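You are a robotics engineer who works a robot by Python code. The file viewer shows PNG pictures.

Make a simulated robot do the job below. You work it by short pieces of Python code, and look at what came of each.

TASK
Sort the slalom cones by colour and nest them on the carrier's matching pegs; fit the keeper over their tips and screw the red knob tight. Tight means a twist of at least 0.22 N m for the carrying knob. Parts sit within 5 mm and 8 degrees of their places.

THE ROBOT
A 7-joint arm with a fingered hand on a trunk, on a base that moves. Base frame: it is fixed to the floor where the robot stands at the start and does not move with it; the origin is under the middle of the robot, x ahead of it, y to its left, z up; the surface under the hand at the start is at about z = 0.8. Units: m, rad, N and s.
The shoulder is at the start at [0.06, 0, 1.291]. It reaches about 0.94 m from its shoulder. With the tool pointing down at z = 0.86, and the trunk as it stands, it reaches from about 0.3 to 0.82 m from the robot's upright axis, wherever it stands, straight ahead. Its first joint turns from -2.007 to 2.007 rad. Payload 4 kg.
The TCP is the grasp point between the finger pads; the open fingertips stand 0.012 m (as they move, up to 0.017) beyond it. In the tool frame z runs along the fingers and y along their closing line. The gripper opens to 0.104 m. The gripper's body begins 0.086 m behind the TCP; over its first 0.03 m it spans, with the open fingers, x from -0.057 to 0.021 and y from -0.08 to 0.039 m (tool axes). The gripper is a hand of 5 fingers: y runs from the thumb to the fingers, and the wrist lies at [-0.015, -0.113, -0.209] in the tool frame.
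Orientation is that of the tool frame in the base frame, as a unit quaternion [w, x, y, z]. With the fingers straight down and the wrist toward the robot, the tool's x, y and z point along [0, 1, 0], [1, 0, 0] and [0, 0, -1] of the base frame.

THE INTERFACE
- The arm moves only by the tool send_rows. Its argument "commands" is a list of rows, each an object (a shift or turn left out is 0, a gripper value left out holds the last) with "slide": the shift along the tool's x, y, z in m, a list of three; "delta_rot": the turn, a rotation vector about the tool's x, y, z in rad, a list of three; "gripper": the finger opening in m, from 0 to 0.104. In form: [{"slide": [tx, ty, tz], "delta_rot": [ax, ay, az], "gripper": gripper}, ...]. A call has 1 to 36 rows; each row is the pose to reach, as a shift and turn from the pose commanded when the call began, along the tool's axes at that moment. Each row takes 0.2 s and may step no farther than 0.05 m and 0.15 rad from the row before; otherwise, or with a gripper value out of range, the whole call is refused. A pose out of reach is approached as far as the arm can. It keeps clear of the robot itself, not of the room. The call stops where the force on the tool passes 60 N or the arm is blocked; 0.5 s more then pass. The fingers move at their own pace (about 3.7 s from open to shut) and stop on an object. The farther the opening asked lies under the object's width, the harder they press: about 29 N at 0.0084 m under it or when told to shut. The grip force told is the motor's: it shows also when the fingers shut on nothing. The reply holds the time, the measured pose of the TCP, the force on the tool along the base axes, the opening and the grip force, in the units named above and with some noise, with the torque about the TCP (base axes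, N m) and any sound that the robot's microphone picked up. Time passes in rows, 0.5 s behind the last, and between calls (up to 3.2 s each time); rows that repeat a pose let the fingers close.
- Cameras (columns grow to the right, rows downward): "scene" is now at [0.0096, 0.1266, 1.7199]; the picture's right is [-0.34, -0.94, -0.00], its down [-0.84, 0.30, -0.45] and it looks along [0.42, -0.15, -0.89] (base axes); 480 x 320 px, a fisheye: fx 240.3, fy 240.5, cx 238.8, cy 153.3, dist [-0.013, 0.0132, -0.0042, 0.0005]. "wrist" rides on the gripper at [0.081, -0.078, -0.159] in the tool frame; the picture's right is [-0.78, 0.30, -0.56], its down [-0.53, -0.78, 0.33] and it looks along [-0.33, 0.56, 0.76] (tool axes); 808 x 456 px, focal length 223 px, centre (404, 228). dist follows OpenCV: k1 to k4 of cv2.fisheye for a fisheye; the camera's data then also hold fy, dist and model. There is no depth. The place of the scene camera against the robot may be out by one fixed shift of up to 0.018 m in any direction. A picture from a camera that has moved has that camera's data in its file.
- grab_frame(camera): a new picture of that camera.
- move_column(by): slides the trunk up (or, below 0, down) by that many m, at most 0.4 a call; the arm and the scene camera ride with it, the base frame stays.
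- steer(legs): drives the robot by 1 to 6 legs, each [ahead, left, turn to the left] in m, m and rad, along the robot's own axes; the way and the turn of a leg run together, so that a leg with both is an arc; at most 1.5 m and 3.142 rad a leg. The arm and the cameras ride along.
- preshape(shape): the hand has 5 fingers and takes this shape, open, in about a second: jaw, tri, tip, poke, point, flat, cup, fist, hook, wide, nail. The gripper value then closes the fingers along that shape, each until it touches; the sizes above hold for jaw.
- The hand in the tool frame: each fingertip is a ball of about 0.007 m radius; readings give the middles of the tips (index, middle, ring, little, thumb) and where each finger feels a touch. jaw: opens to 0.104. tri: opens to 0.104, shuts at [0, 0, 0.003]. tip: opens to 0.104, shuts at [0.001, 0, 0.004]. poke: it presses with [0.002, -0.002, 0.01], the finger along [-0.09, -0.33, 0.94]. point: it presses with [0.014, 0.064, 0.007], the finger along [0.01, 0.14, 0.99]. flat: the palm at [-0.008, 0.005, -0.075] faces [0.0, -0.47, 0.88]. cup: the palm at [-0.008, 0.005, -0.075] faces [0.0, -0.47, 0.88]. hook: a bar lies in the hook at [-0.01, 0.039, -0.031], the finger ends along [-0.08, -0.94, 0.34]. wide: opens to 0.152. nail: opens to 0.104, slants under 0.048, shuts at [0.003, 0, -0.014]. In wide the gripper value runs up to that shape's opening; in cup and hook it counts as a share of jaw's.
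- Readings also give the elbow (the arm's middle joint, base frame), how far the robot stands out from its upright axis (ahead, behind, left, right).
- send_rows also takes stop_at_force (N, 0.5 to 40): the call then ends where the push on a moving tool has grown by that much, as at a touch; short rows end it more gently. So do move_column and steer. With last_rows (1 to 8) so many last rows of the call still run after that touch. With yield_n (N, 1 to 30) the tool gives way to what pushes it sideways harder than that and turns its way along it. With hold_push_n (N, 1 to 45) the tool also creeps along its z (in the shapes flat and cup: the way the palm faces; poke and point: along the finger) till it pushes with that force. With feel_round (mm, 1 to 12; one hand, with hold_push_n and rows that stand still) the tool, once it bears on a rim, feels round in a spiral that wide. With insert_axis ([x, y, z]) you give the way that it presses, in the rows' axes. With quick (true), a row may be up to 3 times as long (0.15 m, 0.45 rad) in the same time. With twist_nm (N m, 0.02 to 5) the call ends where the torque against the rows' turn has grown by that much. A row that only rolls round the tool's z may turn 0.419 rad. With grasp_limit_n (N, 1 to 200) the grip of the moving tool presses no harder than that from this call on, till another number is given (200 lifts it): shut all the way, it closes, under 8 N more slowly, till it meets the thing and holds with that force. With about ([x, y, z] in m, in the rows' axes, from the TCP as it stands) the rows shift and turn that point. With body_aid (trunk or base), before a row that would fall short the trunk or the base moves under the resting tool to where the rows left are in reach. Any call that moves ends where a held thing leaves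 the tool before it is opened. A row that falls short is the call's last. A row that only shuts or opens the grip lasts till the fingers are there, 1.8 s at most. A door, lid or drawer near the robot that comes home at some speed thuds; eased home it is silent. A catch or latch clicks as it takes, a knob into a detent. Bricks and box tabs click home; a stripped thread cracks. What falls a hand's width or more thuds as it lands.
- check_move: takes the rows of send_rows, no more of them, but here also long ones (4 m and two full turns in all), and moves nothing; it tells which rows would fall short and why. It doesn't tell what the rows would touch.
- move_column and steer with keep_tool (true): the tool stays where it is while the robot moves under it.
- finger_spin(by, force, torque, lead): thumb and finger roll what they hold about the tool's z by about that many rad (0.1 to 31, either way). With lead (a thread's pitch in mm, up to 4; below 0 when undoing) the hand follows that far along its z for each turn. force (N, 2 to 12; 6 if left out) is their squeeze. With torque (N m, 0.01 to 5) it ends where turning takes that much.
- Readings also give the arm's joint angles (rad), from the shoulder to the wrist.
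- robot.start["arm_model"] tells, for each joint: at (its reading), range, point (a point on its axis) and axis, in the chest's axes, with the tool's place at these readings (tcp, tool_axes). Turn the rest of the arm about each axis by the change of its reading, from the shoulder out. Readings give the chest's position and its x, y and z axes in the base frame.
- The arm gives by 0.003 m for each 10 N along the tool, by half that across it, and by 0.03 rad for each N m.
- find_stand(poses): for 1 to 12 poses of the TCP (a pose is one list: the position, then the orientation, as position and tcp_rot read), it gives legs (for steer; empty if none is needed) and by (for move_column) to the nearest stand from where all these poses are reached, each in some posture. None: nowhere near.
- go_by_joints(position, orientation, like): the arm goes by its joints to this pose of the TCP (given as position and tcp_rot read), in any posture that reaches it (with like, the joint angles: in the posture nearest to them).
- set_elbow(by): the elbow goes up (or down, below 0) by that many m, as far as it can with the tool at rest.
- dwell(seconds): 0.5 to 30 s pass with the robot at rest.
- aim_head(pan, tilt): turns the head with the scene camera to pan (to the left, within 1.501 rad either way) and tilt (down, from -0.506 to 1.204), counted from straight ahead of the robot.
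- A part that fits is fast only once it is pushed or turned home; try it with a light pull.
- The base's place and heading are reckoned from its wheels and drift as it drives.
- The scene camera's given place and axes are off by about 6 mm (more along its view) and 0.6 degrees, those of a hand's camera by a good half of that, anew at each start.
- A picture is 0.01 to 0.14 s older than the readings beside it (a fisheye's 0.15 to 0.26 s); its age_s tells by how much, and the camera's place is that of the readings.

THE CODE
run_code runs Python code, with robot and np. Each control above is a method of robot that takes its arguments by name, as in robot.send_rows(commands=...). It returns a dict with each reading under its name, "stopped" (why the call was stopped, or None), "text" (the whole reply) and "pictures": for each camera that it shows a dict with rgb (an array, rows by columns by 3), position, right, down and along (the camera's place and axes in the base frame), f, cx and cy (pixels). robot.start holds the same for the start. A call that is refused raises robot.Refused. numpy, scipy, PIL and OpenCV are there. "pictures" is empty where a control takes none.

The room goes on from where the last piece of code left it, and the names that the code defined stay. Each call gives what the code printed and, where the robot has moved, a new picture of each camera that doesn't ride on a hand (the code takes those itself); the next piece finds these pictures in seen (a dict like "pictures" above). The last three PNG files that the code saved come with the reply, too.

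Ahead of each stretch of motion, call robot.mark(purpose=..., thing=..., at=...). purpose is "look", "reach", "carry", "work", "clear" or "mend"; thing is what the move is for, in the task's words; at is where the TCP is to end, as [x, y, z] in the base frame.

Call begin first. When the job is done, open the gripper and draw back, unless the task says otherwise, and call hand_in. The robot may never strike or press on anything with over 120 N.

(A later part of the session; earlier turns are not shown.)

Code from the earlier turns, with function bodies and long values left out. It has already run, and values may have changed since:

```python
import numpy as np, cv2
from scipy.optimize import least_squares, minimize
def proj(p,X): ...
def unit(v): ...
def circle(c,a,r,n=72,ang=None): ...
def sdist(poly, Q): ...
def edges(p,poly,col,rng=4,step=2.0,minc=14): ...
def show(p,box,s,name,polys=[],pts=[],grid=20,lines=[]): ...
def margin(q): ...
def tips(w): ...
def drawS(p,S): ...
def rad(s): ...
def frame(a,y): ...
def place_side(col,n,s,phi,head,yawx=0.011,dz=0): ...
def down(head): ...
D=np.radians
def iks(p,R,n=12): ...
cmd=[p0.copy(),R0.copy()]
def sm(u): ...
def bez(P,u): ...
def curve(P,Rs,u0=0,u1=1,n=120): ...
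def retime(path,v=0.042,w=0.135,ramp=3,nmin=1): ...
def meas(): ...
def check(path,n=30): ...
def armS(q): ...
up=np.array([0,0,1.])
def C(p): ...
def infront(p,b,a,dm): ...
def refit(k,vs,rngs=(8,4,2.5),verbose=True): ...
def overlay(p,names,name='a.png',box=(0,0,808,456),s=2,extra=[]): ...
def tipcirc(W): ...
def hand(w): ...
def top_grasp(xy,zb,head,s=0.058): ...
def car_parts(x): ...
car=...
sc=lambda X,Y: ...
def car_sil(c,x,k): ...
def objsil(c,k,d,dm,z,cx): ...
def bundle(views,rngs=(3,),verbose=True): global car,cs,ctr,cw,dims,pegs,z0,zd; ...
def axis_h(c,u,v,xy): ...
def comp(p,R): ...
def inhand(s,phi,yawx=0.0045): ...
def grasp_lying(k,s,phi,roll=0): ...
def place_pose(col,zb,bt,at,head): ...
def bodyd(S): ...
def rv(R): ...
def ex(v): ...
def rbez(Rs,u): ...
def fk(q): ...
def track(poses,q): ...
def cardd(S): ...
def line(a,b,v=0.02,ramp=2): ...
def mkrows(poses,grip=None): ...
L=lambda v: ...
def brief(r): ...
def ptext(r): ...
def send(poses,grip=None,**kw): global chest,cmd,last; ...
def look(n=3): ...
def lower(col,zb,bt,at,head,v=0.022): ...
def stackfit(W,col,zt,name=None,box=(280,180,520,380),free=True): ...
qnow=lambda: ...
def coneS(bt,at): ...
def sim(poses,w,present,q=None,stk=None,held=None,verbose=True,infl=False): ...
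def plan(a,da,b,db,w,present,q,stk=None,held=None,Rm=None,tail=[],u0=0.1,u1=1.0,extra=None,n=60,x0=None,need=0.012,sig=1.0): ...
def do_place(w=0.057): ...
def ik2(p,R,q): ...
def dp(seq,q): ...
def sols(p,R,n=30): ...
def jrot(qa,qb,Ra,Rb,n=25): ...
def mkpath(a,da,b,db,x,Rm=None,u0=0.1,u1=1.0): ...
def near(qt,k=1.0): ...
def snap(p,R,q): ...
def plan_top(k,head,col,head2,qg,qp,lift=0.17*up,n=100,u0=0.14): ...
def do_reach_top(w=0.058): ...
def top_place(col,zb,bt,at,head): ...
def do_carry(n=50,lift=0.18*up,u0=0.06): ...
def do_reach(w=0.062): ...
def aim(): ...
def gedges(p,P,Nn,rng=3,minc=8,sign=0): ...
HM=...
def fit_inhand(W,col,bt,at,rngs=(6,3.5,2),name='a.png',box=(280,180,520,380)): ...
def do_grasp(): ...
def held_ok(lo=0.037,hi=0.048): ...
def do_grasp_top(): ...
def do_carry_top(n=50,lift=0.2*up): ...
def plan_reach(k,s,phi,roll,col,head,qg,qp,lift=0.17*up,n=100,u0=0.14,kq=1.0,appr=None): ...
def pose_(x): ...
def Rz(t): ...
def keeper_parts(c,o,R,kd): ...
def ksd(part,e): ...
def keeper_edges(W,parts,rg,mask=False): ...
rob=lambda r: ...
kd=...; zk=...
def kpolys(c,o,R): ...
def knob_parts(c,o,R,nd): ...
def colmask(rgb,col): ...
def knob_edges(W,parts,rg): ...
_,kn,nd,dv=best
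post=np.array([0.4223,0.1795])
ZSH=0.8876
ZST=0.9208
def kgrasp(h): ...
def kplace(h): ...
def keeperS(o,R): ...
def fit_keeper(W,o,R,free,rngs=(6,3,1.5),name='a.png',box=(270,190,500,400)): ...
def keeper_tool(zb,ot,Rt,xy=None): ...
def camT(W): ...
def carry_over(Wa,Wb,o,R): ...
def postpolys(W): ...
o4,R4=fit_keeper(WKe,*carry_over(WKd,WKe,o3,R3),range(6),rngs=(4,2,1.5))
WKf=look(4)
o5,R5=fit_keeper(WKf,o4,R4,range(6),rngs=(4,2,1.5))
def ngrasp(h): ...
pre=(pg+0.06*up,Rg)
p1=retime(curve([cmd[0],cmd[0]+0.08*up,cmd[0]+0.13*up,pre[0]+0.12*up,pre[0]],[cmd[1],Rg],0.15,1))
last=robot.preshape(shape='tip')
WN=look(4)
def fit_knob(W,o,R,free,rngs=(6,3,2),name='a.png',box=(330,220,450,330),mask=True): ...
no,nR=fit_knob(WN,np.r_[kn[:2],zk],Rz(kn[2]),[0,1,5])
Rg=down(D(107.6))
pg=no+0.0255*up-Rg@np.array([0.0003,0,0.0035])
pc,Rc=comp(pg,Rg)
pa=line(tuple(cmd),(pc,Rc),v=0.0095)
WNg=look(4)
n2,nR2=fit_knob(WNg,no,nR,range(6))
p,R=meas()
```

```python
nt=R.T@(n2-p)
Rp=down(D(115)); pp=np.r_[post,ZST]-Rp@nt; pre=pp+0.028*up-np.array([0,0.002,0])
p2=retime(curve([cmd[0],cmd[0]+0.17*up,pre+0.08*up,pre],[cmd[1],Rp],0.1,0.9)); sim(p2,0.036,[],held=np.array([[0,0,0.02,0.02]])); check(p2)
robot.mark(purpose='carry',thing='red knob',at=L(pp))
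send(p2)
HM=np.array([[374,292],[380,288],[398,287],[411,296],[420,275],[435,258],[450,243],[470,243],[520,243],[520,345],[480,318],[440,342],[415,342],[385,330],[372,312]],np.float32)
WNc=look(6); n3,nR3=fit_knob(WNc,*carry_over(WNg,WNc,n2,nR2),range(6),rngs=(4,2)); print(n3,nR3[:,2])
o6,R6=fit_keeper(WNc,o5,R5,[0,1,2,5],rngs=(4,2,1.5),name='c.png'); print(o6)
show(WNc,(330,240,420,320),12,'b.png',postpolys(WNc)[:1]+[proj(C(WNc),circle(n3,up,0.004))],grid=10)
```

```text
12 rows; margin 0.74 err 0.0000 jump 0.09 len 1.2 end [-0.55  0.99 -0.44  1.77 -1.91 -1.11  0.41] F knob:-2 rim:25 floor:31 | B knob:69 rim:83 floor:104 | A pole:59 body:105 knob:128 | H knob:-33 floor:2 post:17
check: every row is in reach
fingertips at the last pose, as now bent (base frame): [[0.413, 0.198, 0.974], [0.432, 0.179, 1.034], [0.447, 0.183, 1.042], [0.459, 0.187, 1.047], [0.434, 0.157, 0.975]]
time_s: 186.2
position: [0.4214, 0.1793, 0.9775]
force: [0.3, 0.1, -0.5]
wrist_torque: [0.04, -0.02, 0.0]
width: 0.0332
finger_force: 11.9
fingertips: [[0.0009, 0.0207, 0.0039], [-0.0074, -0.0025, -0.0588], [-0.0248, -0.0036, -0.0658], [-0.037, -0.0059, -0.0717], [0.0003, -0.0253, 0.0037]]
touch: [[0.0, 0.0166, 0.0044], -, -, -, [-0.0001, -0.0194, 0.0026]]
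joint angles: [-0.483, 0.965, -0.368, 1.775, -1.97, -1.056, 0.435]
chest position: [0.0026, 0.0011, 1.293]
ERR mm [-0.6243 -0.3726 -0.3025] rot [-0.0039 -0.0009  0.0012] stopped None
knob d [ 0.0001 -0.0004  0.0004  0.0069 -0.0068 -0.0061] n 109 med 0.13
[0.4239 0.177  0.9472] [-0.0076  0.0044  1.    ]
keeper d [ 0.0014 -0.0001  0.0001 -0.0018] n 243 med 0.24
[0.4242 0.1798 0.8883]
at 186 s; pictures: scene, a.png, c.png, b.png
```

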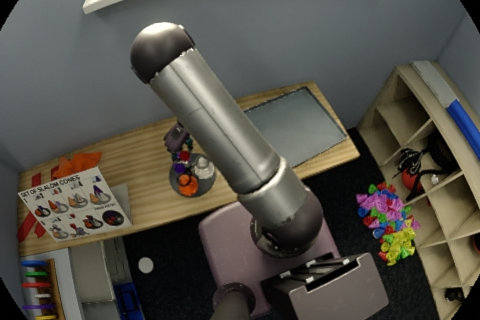

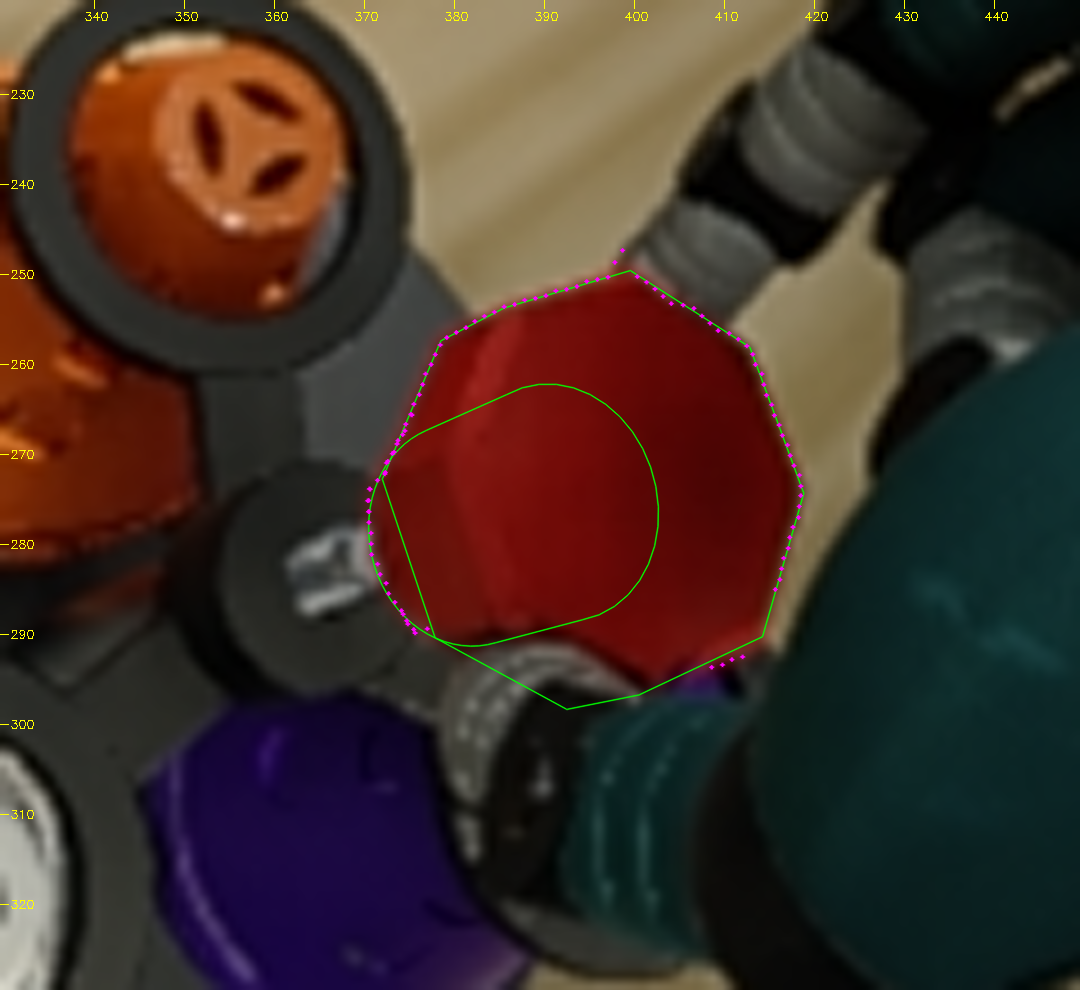

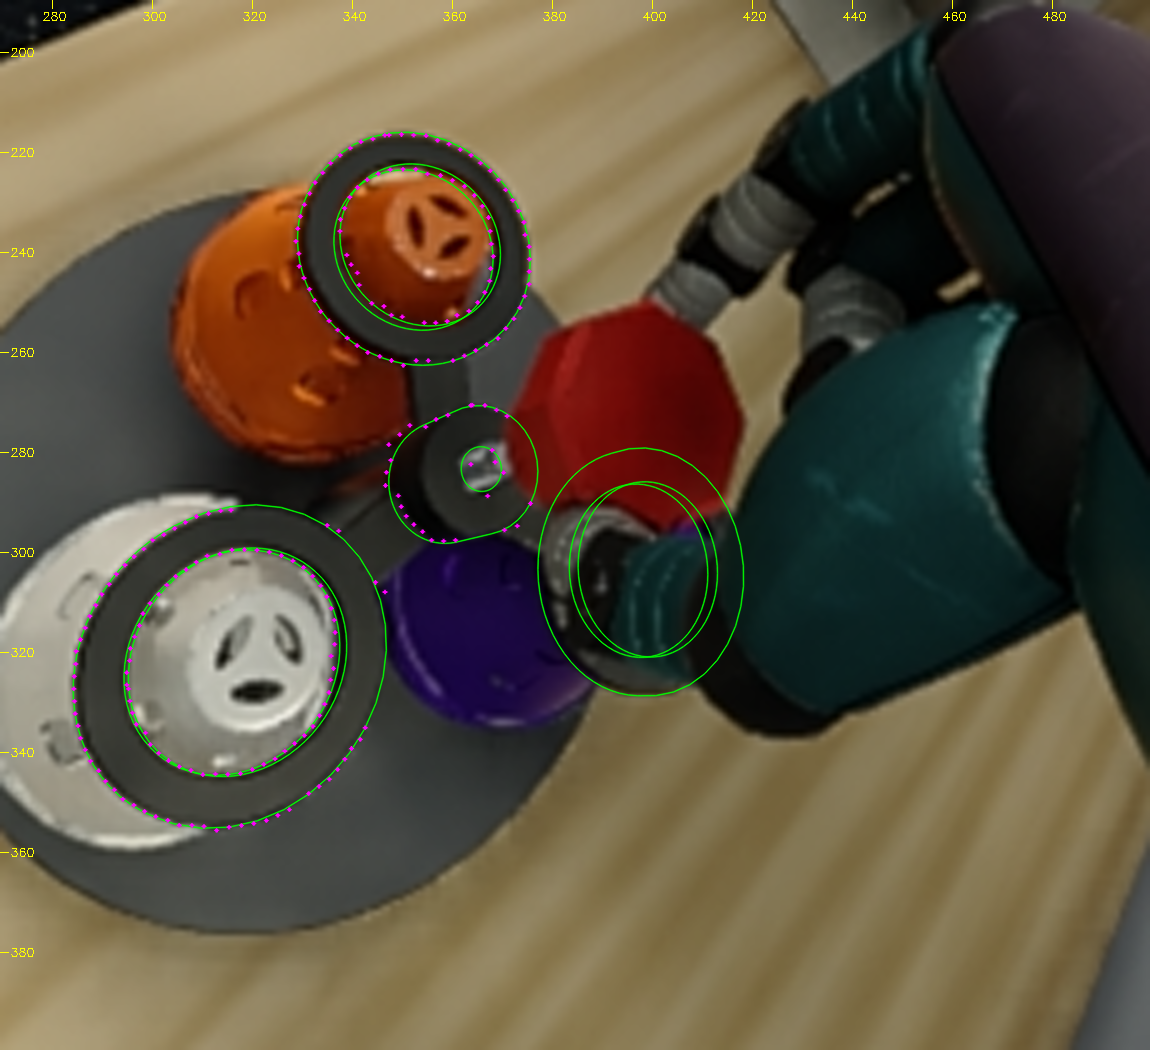

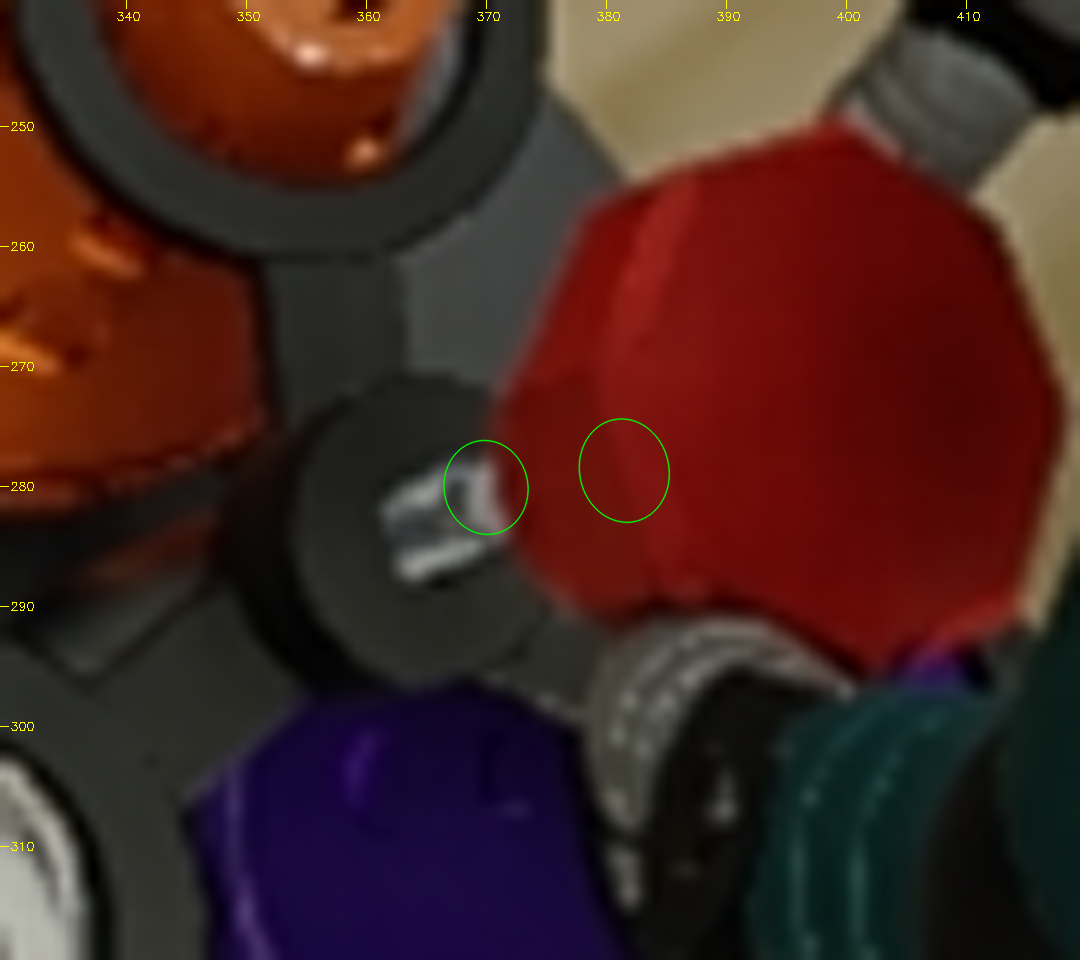

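```python
so=np.array([0.0,-0.0004])
d=np.r_[o6[:2]+so,o6[2]+(ZST-ZSH)+0.0025]-n3; print(d); pc=cmd[0]+d
pa=retime(curve([cmd[0],pc+0.012*up,pc],[cmd[1],cmd[1]],n=20),v=0.012,ramp=1)
send(pa)
def knob_state(Wprev,n,nR,name='a.png',rngs=(4,2)):
    W=look(6); n,nR=fit_knob(W,*carry_over(Wprev,W,n,nR),range(6),rngs=rngs,name=name)
    o,Rk=fit_keeper(W,o6,R6,[0,1,2,5],rngs=(5,2.5,1.5),name='c.png')
    print('knob bottom over hub top mm',(n-o-kd[5]*up)*1000,'axis',nR[:,2],'yaw',np.degrees(np.arctan2(nR[1,0],nR[0,0])),'keeper',o,np.degrees(np.arctan2(Rk[1,0],Rk[0,0])))
    return W,n,nR,o
WNd,n4,nR4,o7=knob_state(WNc,n3,nR3)
```

```text
[ 0.0004  0.0024 -0.0232]
time_s: 187.2
position: [0.424, 0.1819, 0.9554]
force: [-0.4, 0.6, -0.5]
wrist_torque: [0.06, -0.02, 0.04]
width: 0.0332
finger_force: 11.7
fingertips: [[0.0009, 0.0207, 0.0039], [-0.0074, -0.0025, -0.0588], [-0.0248, -0.0036, -0.0658], [-0.037, -0.0059, -0.0717], [0.0003, -0.0253, 0.0037]]
touch: [[0.0, 0.0173, 0.0038], -, -, -, [0.0004, -0.0203, 0.003]]
joint angles: [-0.473, 1.025, -0.349, 1.745, -1.943, -1.035, 0.408]
chest position: [0.0027, 0.0012, 1.293]
ERR mm [ 1.5825 -0.1876  0.7475] rot [-0.002  -0.0004  0.0012] stopped None
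knob d [-0.0002 -0.0004  0.0006 -0.0097  0.0216  0.0001] n 109 med 0.19
keeper d [-0.0005  0.0003 -0.0005  0.0016] n 248 med 0.24
knob bottom over hub top mm [ 0.2738 -0.6215 19.0464] axis [0.0142 0.0144 0.9998] yaw 2.256889527455174 keeper [0.4237 0.1801 0.8878] 148.6892156074172
at 187 s; pictures: scene, a.png, c.png
```

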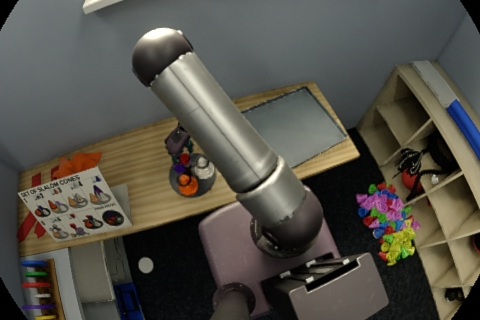

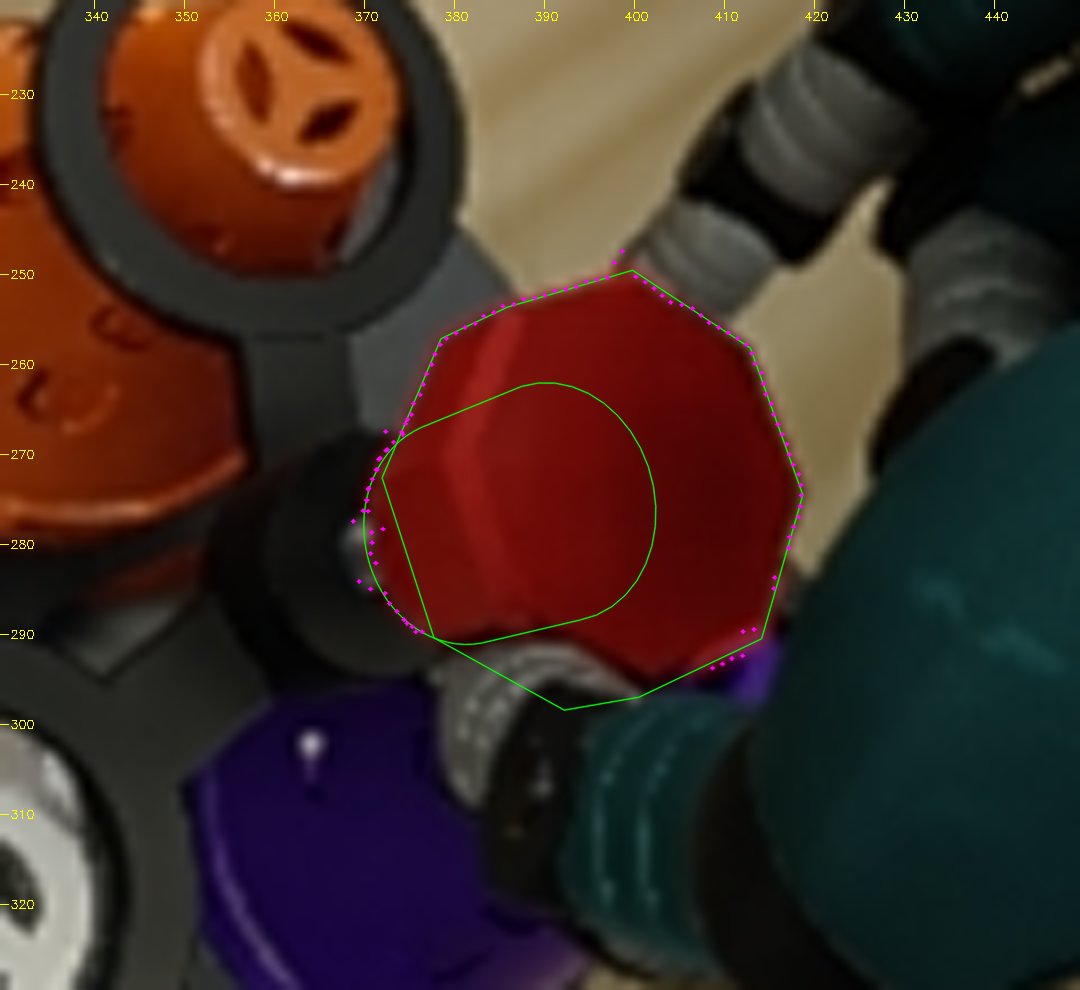

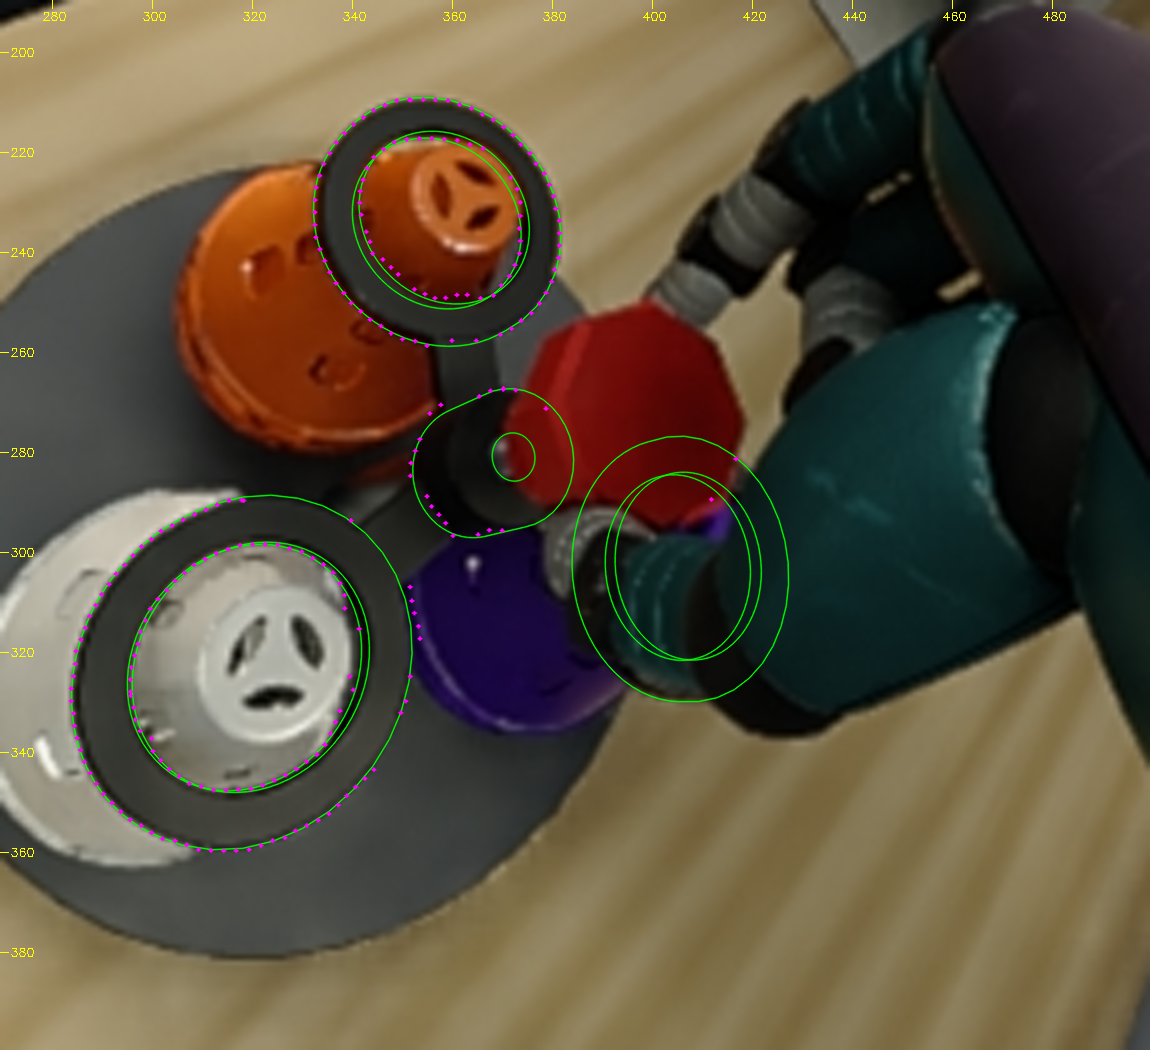

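```python
c0=cmd[0].copy(); Rc=cmd[1].copy(); err0=meas()[0]-cmd[0]
send([(c0-z*up,Rc) for z in np.arange(1,22)*0.001],stop_at_force=2.5)
WNe,n5,nR5,o8=knob_state(WNd,n4,nR4)
```

```text
time_s: 190.7
position: [0.4222, 0.1823, 0.9419]
force: [-1.6, -0.6, 0.3]
wrist_torque: [0.02, 0.04, -0.02]
width: 0.0309
finger_force: 11.6
fingertips: [[0.0009, 0.0207, 0.0039], [-0.0074, -0.0025, -0.0588], [-0.0248, -0.0036, -0.0658], [-0.037, -0.0059, -0.0717], [0.0014, -0.0248, 0.003]]
touch: [[0.0007, 0.0161, 0.0036], -, -, -, [0.0011, -0.0196, 0.0027]]
joint angles: [-0.464, 1.059, -0.337, 1.733, -1.925, -1.021, 0.387]
chest position: [0.0025, 0.0011, 1.2929]
stopped in row 15: the force on the tool changed by as much as was asked; the commanded pose now lies on the row's line, as far along as the tool got
ERR mm [-0.2175  0.2124  8.2475] rot [-0.002  -0.0004  0.0012] stopped stopped in row 15: the force on the tool changed by as much as was asked; the commanded pose now lies on the row's line, as far along as the tool got
knob d [-0.0009 -0.0017  0.0014  0.0293 -0.0045 -0.0479] n 116 med 0.23
keeper d [-0.0014 -0.0001 -0.0003  0.0017] n 237 med 0.22
knob bottom over hub top mm [-1.6149 -1.6246  5.8889] axis [ 0.0107 -0.0166  0.9997] yaw -0.4044314663071232 keeper [0.4229 0.1797 0.8881] 148.69433753918634
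at 191 s; pictures: scene, a.png, c.png
```

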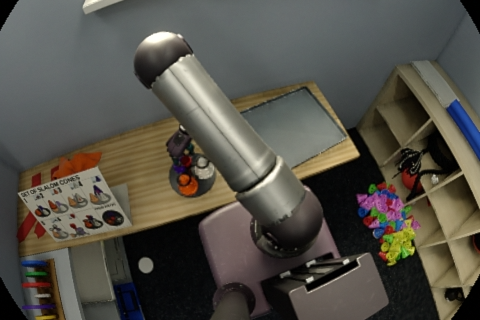

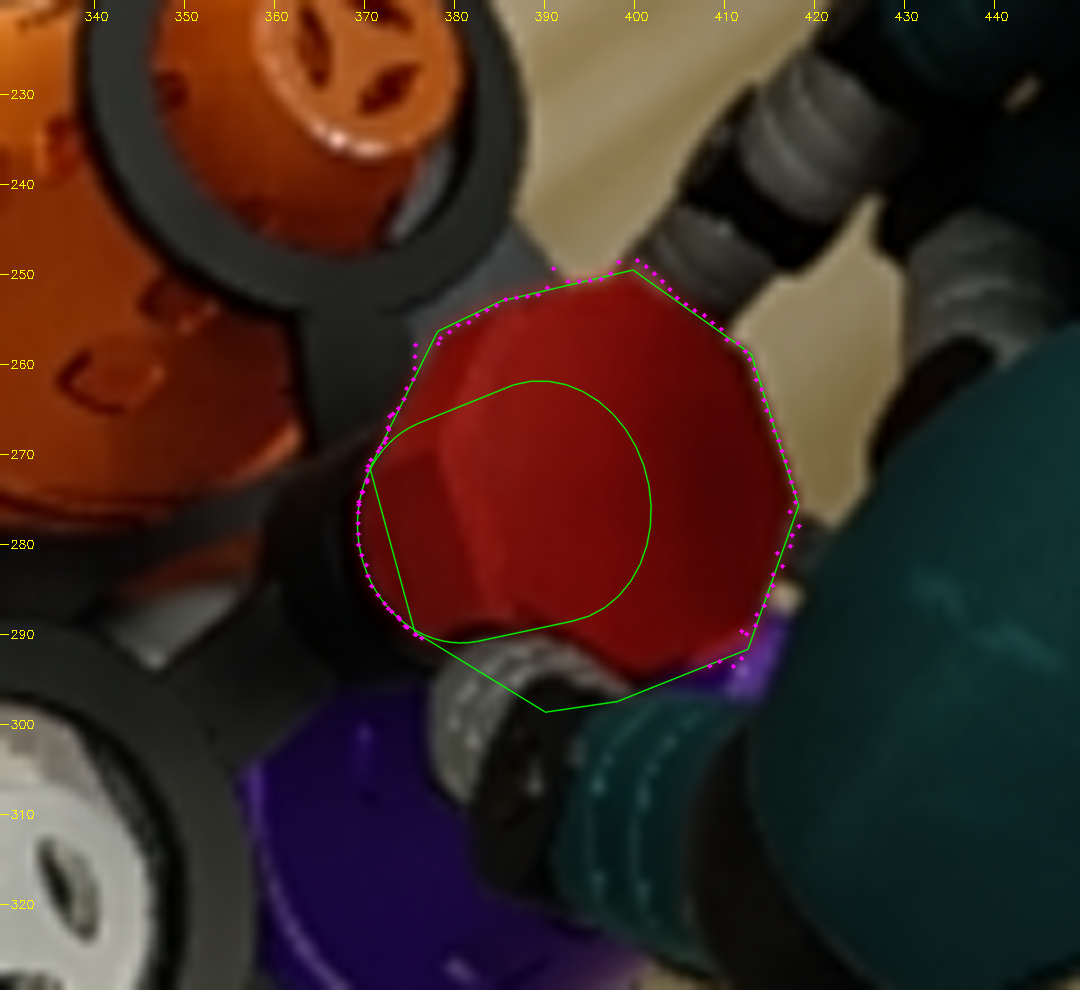

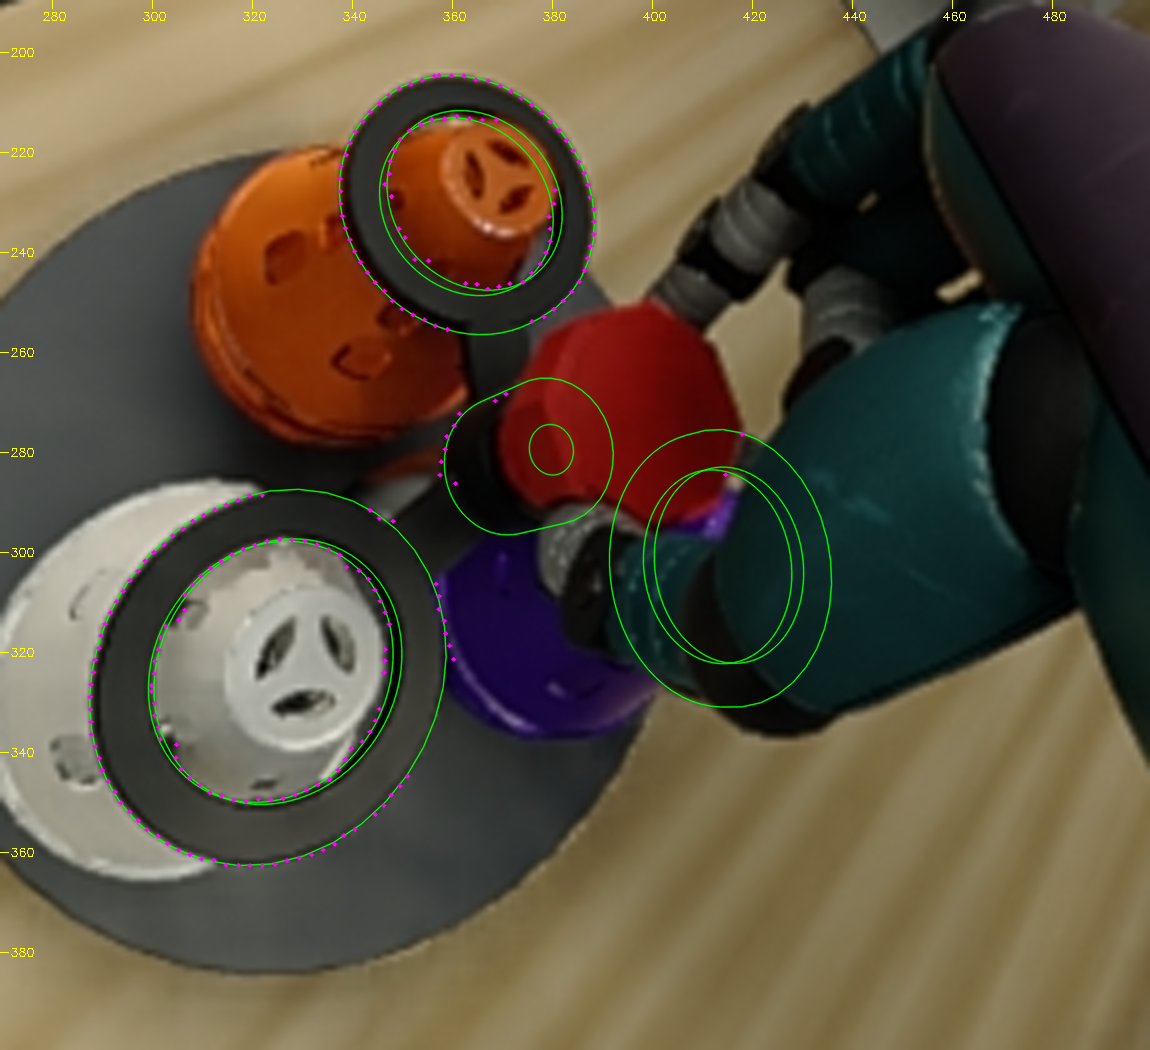

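```python
robot.mark(purpose='work',thing='red knob',at=L(meas()[0]-0.005*up))
def spin(**kw):
    global last,cmd
    last=robot.finger_spin(**kw); ptext(last); cmd=list(meas()); print('heading',np.degrees(np.arctan2(cmd[1][1,1],cmd[1][0,1])))
def knob_on_axis(name='a.png',n=8):
    W=look(n); o,Rk=fit_keeper(W,o6,R6,[0,1,2,5],rngs=(5,2.5,1.5),name='c.png'); c=C(W); best=None
    # outline points around the knob, then fit gap, yaw and a small side offset
    e=np.vstack([edges(W,P,'R',rng=4,step=1.2,minc=10) for P in knob_parts(c,o+(kd[5]+0.002)*up,np.eye(3),nd)])
    e=np.array([q for q in e if cv2.pointPolygonTest(HM,(float(q[0]),float(q[1])),False)<0])
    for a0 in (0,15,30):
        def f(x):
            A,B=knob_parts(c,o+x[:3]+kd[5]*up,Rz(x[3]),nd); return np.r_[x[:2]/0.0004,rob(np.minimum(sdist(A,e),sdist(B,e))/0.7)]
        s=least_squares(f,[0,0,0.002,D(a0)],x_scale='jac')
        if best is None or s.cost<best.cost: best=s
    x=best.x; print('offset, gap mm',x[:3]*1000,'yaw',np.degrees(x[3])%45,'keeper',o,np.degrees(np.arctan2(Rk[1,0],Rk[0,0])))
    show(W,(330,220,450,330),9,name,knob_parts(c,o+x[:3]+kd[5]*up,Rz(x[3]),nd),[e],grid=10); return W,x,o
_=knob_on_axis()
spin(by=6.3,lead=1.25,torque=0.3)
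WS1,x1,_=knob_on_axis()
```

```text
keeper d [-0.0014 -0.0001 -0.0003  0.0018] n 239 med 0.24
offset, gap mm [-0.8455 -0.3785  3.4761] yaw 44.27841513853339 keeper [0.4229 0.1797 0.8881] 148.69770059762965
time_s: 213.1
position: [0.4226, 0.1824, 0.9414]
force: [0.7, -0.8, -0.6]
wrist_torque: [0.01, 0.01, -0.01]
width: 0.0325
finger_force: 0.1
fingertips: [[0.0099, 0.023, 0.0047], [-0.0085, -0.0025, -0.051], [-0.0249, -0.0041, -0.0594], [-0.0366, -0.007, -0.0661], [-0.0085, -0.0271, 0.0028]]
joint angles: [-0.464, 1.059, -0.337, 1.733, -1.923, -1.019, 0.387]
chest position: [0.0026, 0.0012, 1.293]
fingers rolled: 6.336
strokes: 11
heading 115.0700709862887
keeper d [-0.0014 -0.0001 -0.0003  0.002 ] n 238 med 0.21
offset, gap mm [-0.8067 -0.2379  1.4543] yaw 44.708575245187944 keeper [0.4228 0.1797 0.8881] 148.7112871995481
at 213 s; pictures: scene, c.png, a.png
```

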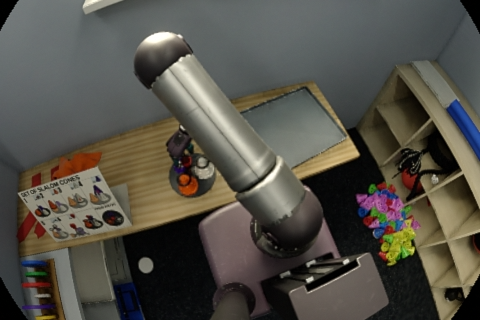

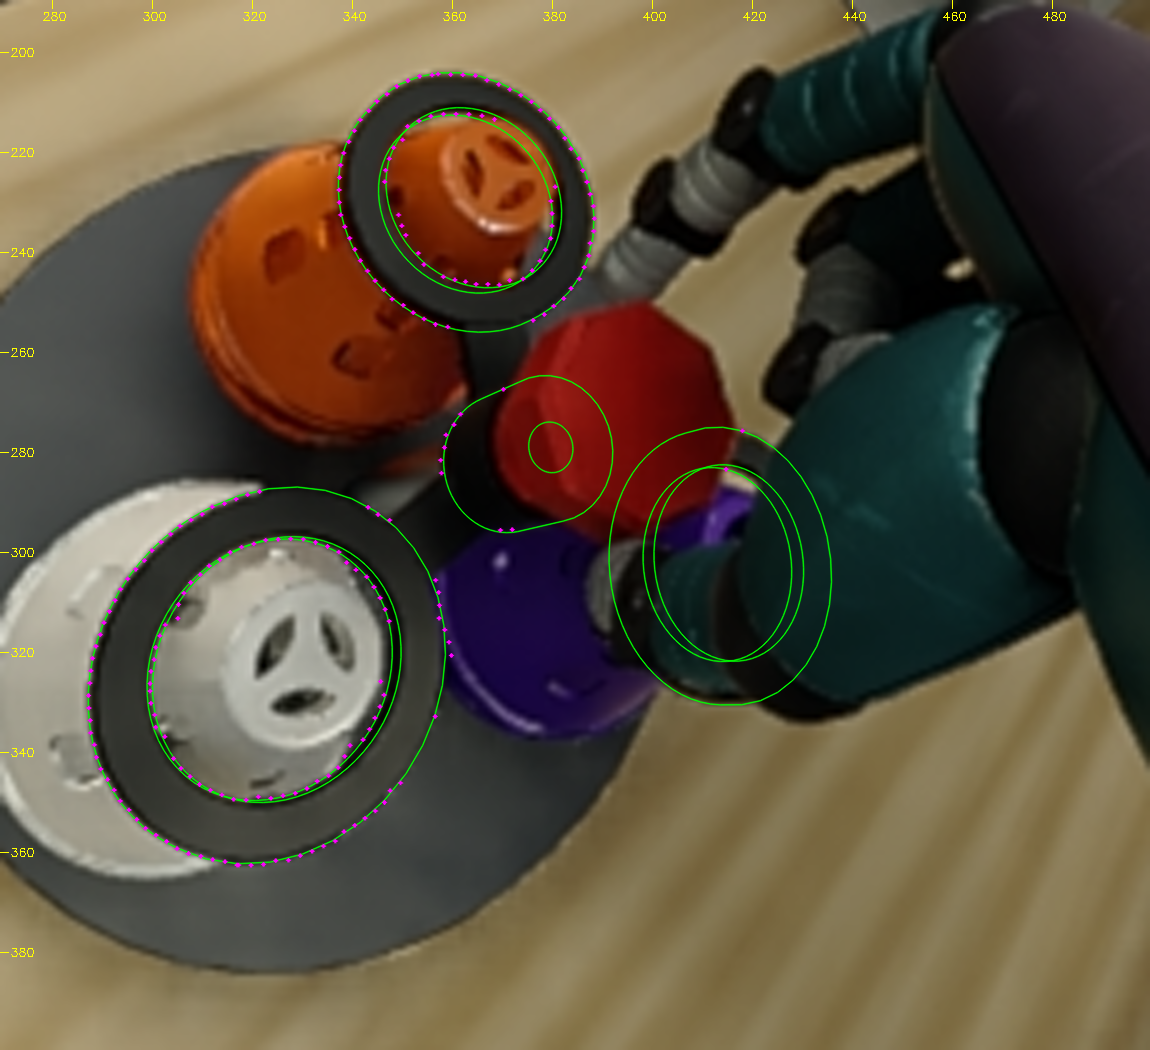

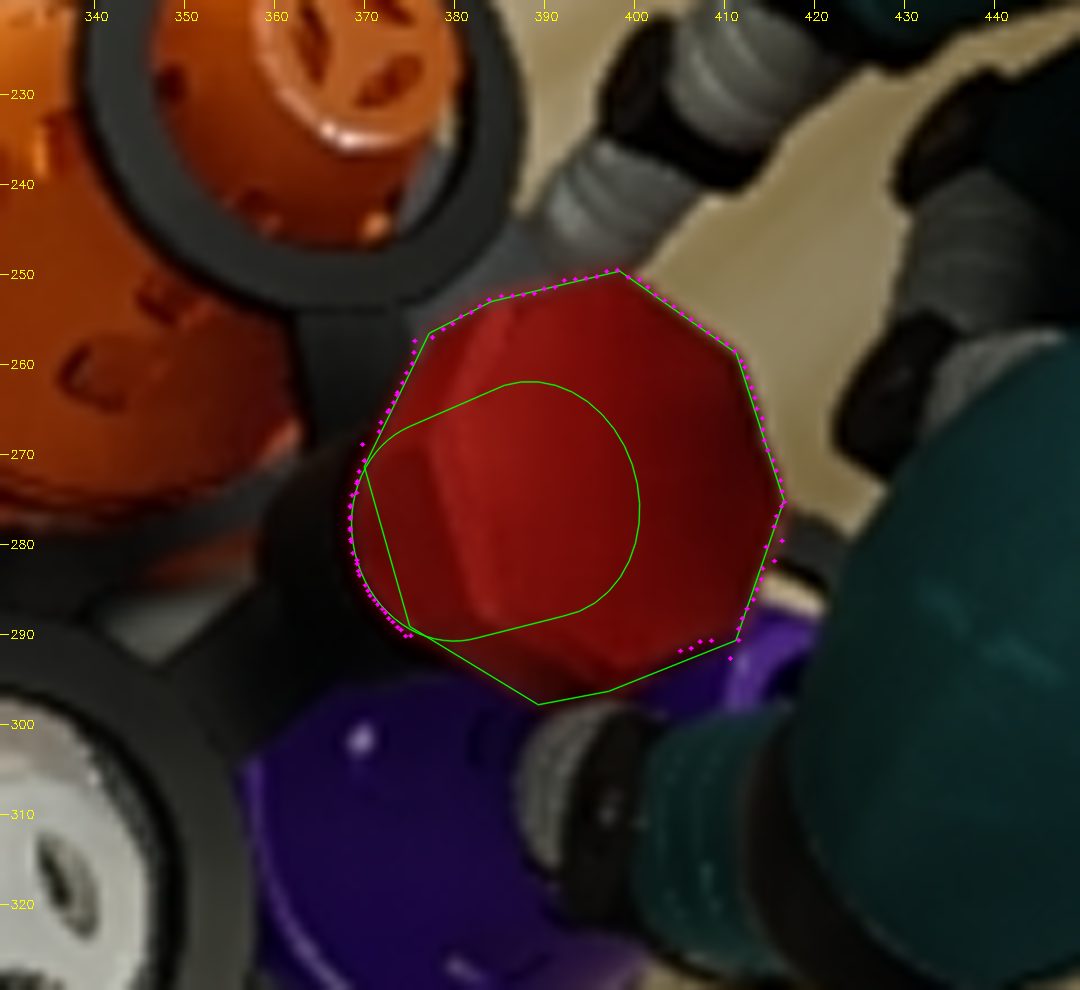

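```python
spin(by=14,lead=2.5,torque=0.3)
WS2,x2,_=knob_on_axis()
```

```text
time_s: 286.9
position: [0.4345, 0.1583, 0.9365]
force: [3.9, -0.7, 0.9]
mean force: [5.72, -0.31, 0.16]
wrist_torque: [0.03, -0.01, -0.02]
width: 0.0
finger_force: 19.9
fingertips: [[0.001, 0.0081, 0.005], [-0.0094, -0.0023, -0.0584], [-0.0246, -0.0058, -0.0649], [-0.0368, -0.0053, -0.0703], [-0.001, -0.0007, 0.0015]]
joint angles: [-0.447, 0.953, -0.157, 2.161, -0.368, -0.646, 0.197]
chest position: [0.0029, 0.0011, 1.2931]
fingers rolled: 11.537
strokes: 19
stopped: the grip shut on nothing
heading 32.61310203205432
keeper d [-0.0015  0.     -0.0001 -0.0431] n 309 med 0.20
offset, gap mm [-0.7387 -0.1235 -0.2097] yaw 39.10810691808597 keeper [0.4228 0.1799 0.8882] 146.12719950984487
at 287 s; pictures: scene, c.png, a.png
```

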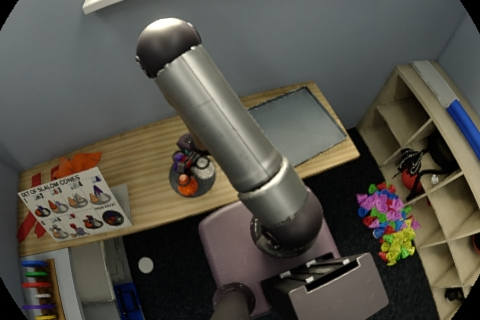

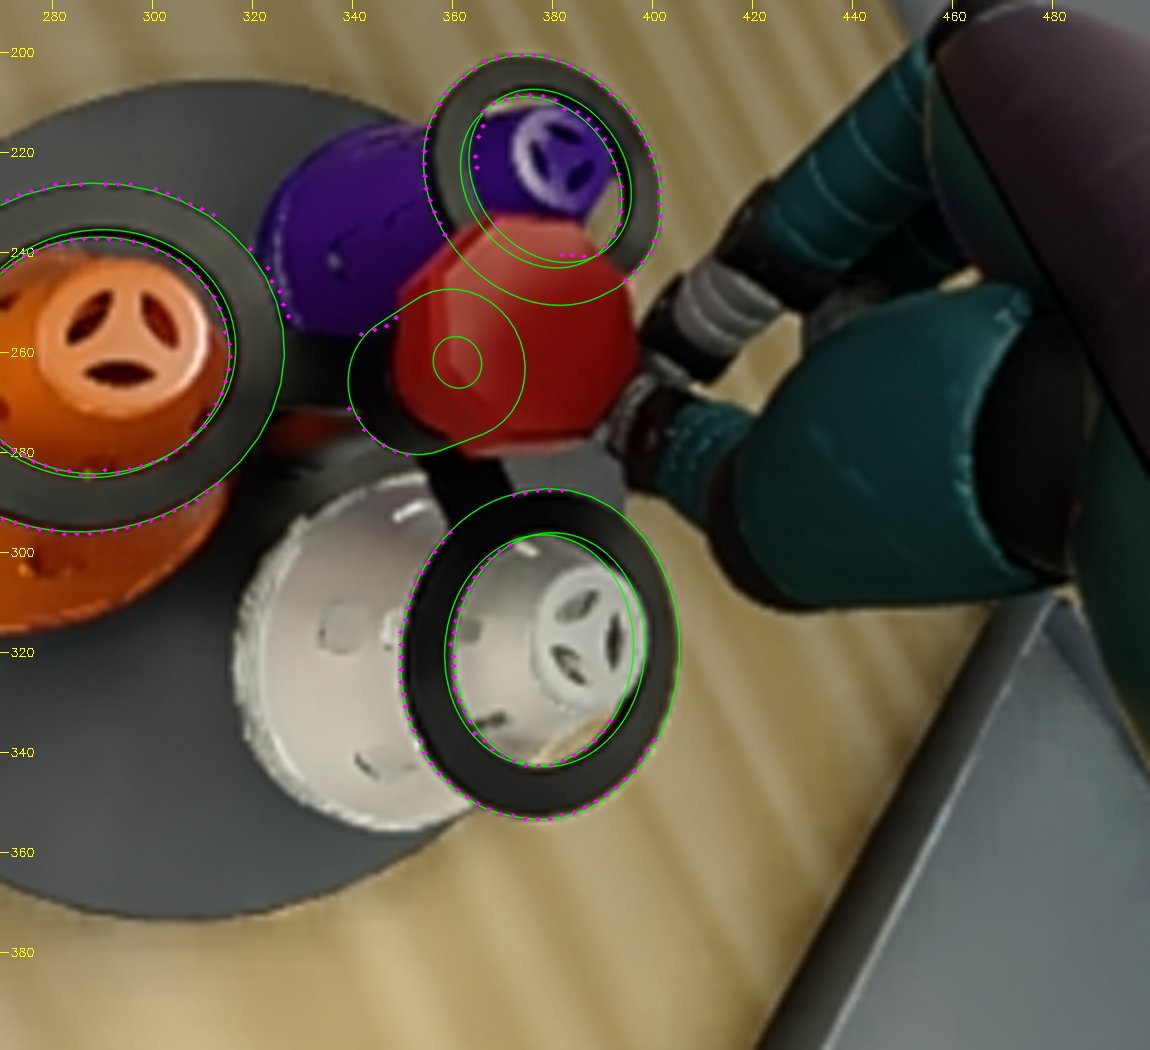

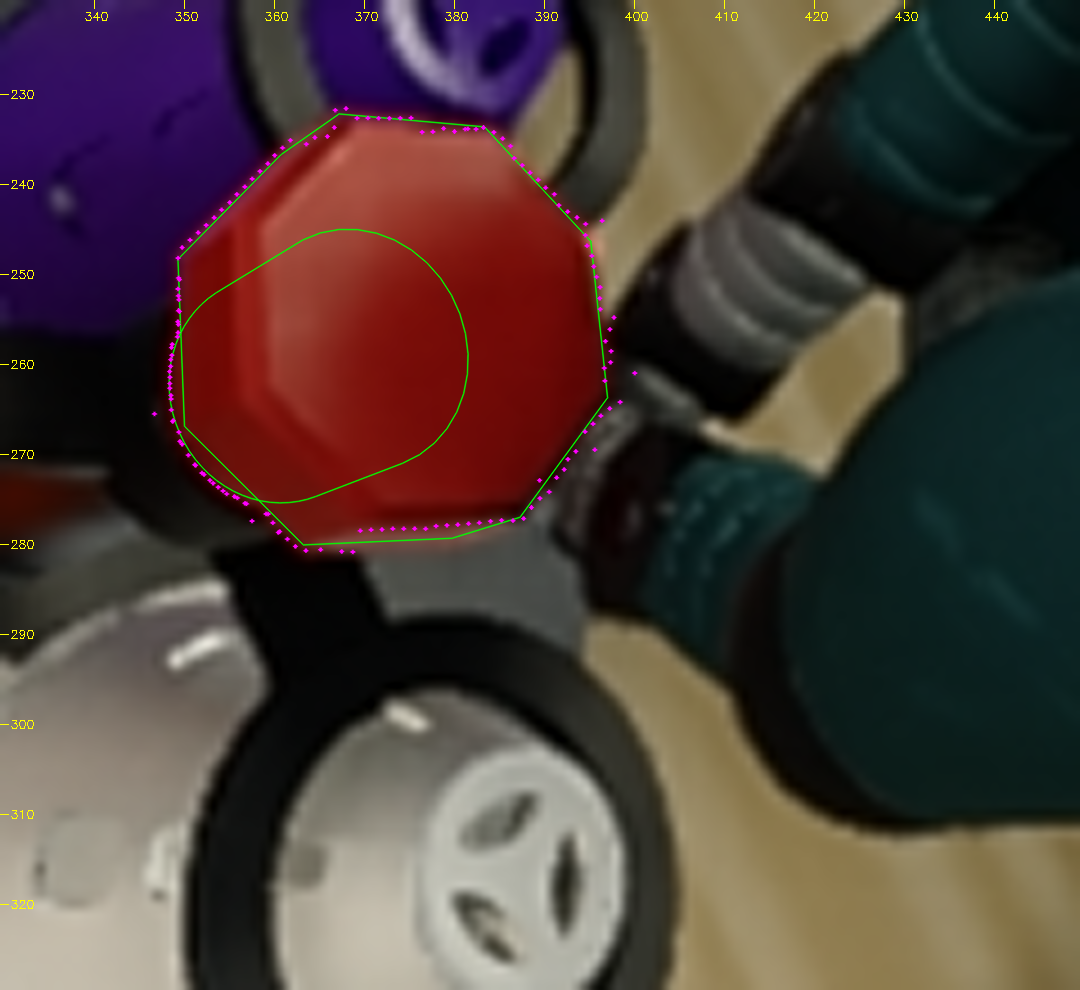

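```python
kc=np.array([0.4222,0.1798]); ZN=0.8882+kd[5]
Rg=down(D(61.6)); pg=np.r_[kc,ZN+0.0255]-Rg@np.array([0,-0.0003,0.0036])
robot.mark(purpose='mend',thing='red knob',at=L(pg))
away=np.r_[unit(cmd[0][:2]-kc),0]; pre=pg+0.032*up
pa=retime(curve([cmd[0],cmd[0]+0.012*away+0.008*up,cmd[0]+0.008*away+0.04*up,pre],[cmd[1],Rg],0.35,1,n=40),v=0.012,w=0.12,ramp=2)
print(np.array([p for p,R in pa])); check(pa)
send(pa)
last=robot.preshape(shape='tri'); ptext(last)
WS3,x3,o9=knob_on_axis()
```

```text
[[0.4361 0.1556 0.9396]
 [0.4375 0.153  0.9479]
 [0.4369 0.1542 0.9575]
 [0.4351 0.1573 0.9632]
 [0.4326 0.1618 0.9671]
 [0.4288 0.1686 0.9692]
 [0.4245 0.1763 0.9688]
 [0.4223 0.1801 0.9679]]
check: every row is in reach
fingertips at the last pose, as now bent (base frame): [[0.424, 0.186, 0.964], [0.429, 0.173, 1.027], [0.442, 0.162, 1.033], [0.452, 0.156, 1.038], [0.422, 0.178, 0.968]]
time_s: 289.1
position: [0.4218, 0.1798, 0.9687]
force: [-0.1, -0.2, 1.1]
wrist_torque: [-0.03, -0.04, 0.02]
width: 0.0
finger_force: 3.2
fingertips: [[0.0024, 0.0046, 0.0045], [-0.0088, -0.0047, -0.0539], [-0.0256, -0.0059, -0.0613], [-0.0358, -0.007, -0.0671], [-0.0004, -0.006, 0.0021]]
joint angles: [-0.211, 0.855, 0.005, 2.1, -1.107, -0.539, 0.291]
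chest position: [0.0023, 0.0008, 1.2931]
ERR mm [-0.5427 -0.2639  0.7677] rot [0.0049 0.0111 0.0009] stopped None
time_s: 290.0
position: [0.4217, 0.1799, 0.9686]
force: [0.6, 0.7, 0.8]
wrist_torque: [0.01, -0.01, -0.02]
width: 0.0962
finger_force: 0.0
fingertips: [[0.0079, 0.0537, 0.0041], [-0.0089, 0.056, 0.0051], [-0.025, -0.0079, -0.0569], [-0.037, -0.0072, -0.0642], [-0.0005, -0.0577, 0.0019]]
joint angles: [-0.211, 0.855, 0.005, 2.1, -1.107, -0.539, 0.293]
chest position: [0.0023, 0.0008, 1.2931]
keeper d [-0.0019 -0.0008 -0.0005 -0.0431] n 289 med 0.20
offset, gap mm [-0.6102 -0.0599 -0.6088] yaw 37.97592579446364 keeper [0.4224 0.179  0.8878] 146.12852261809766
at 290 s; pictures: scene, c.png, a.png
```

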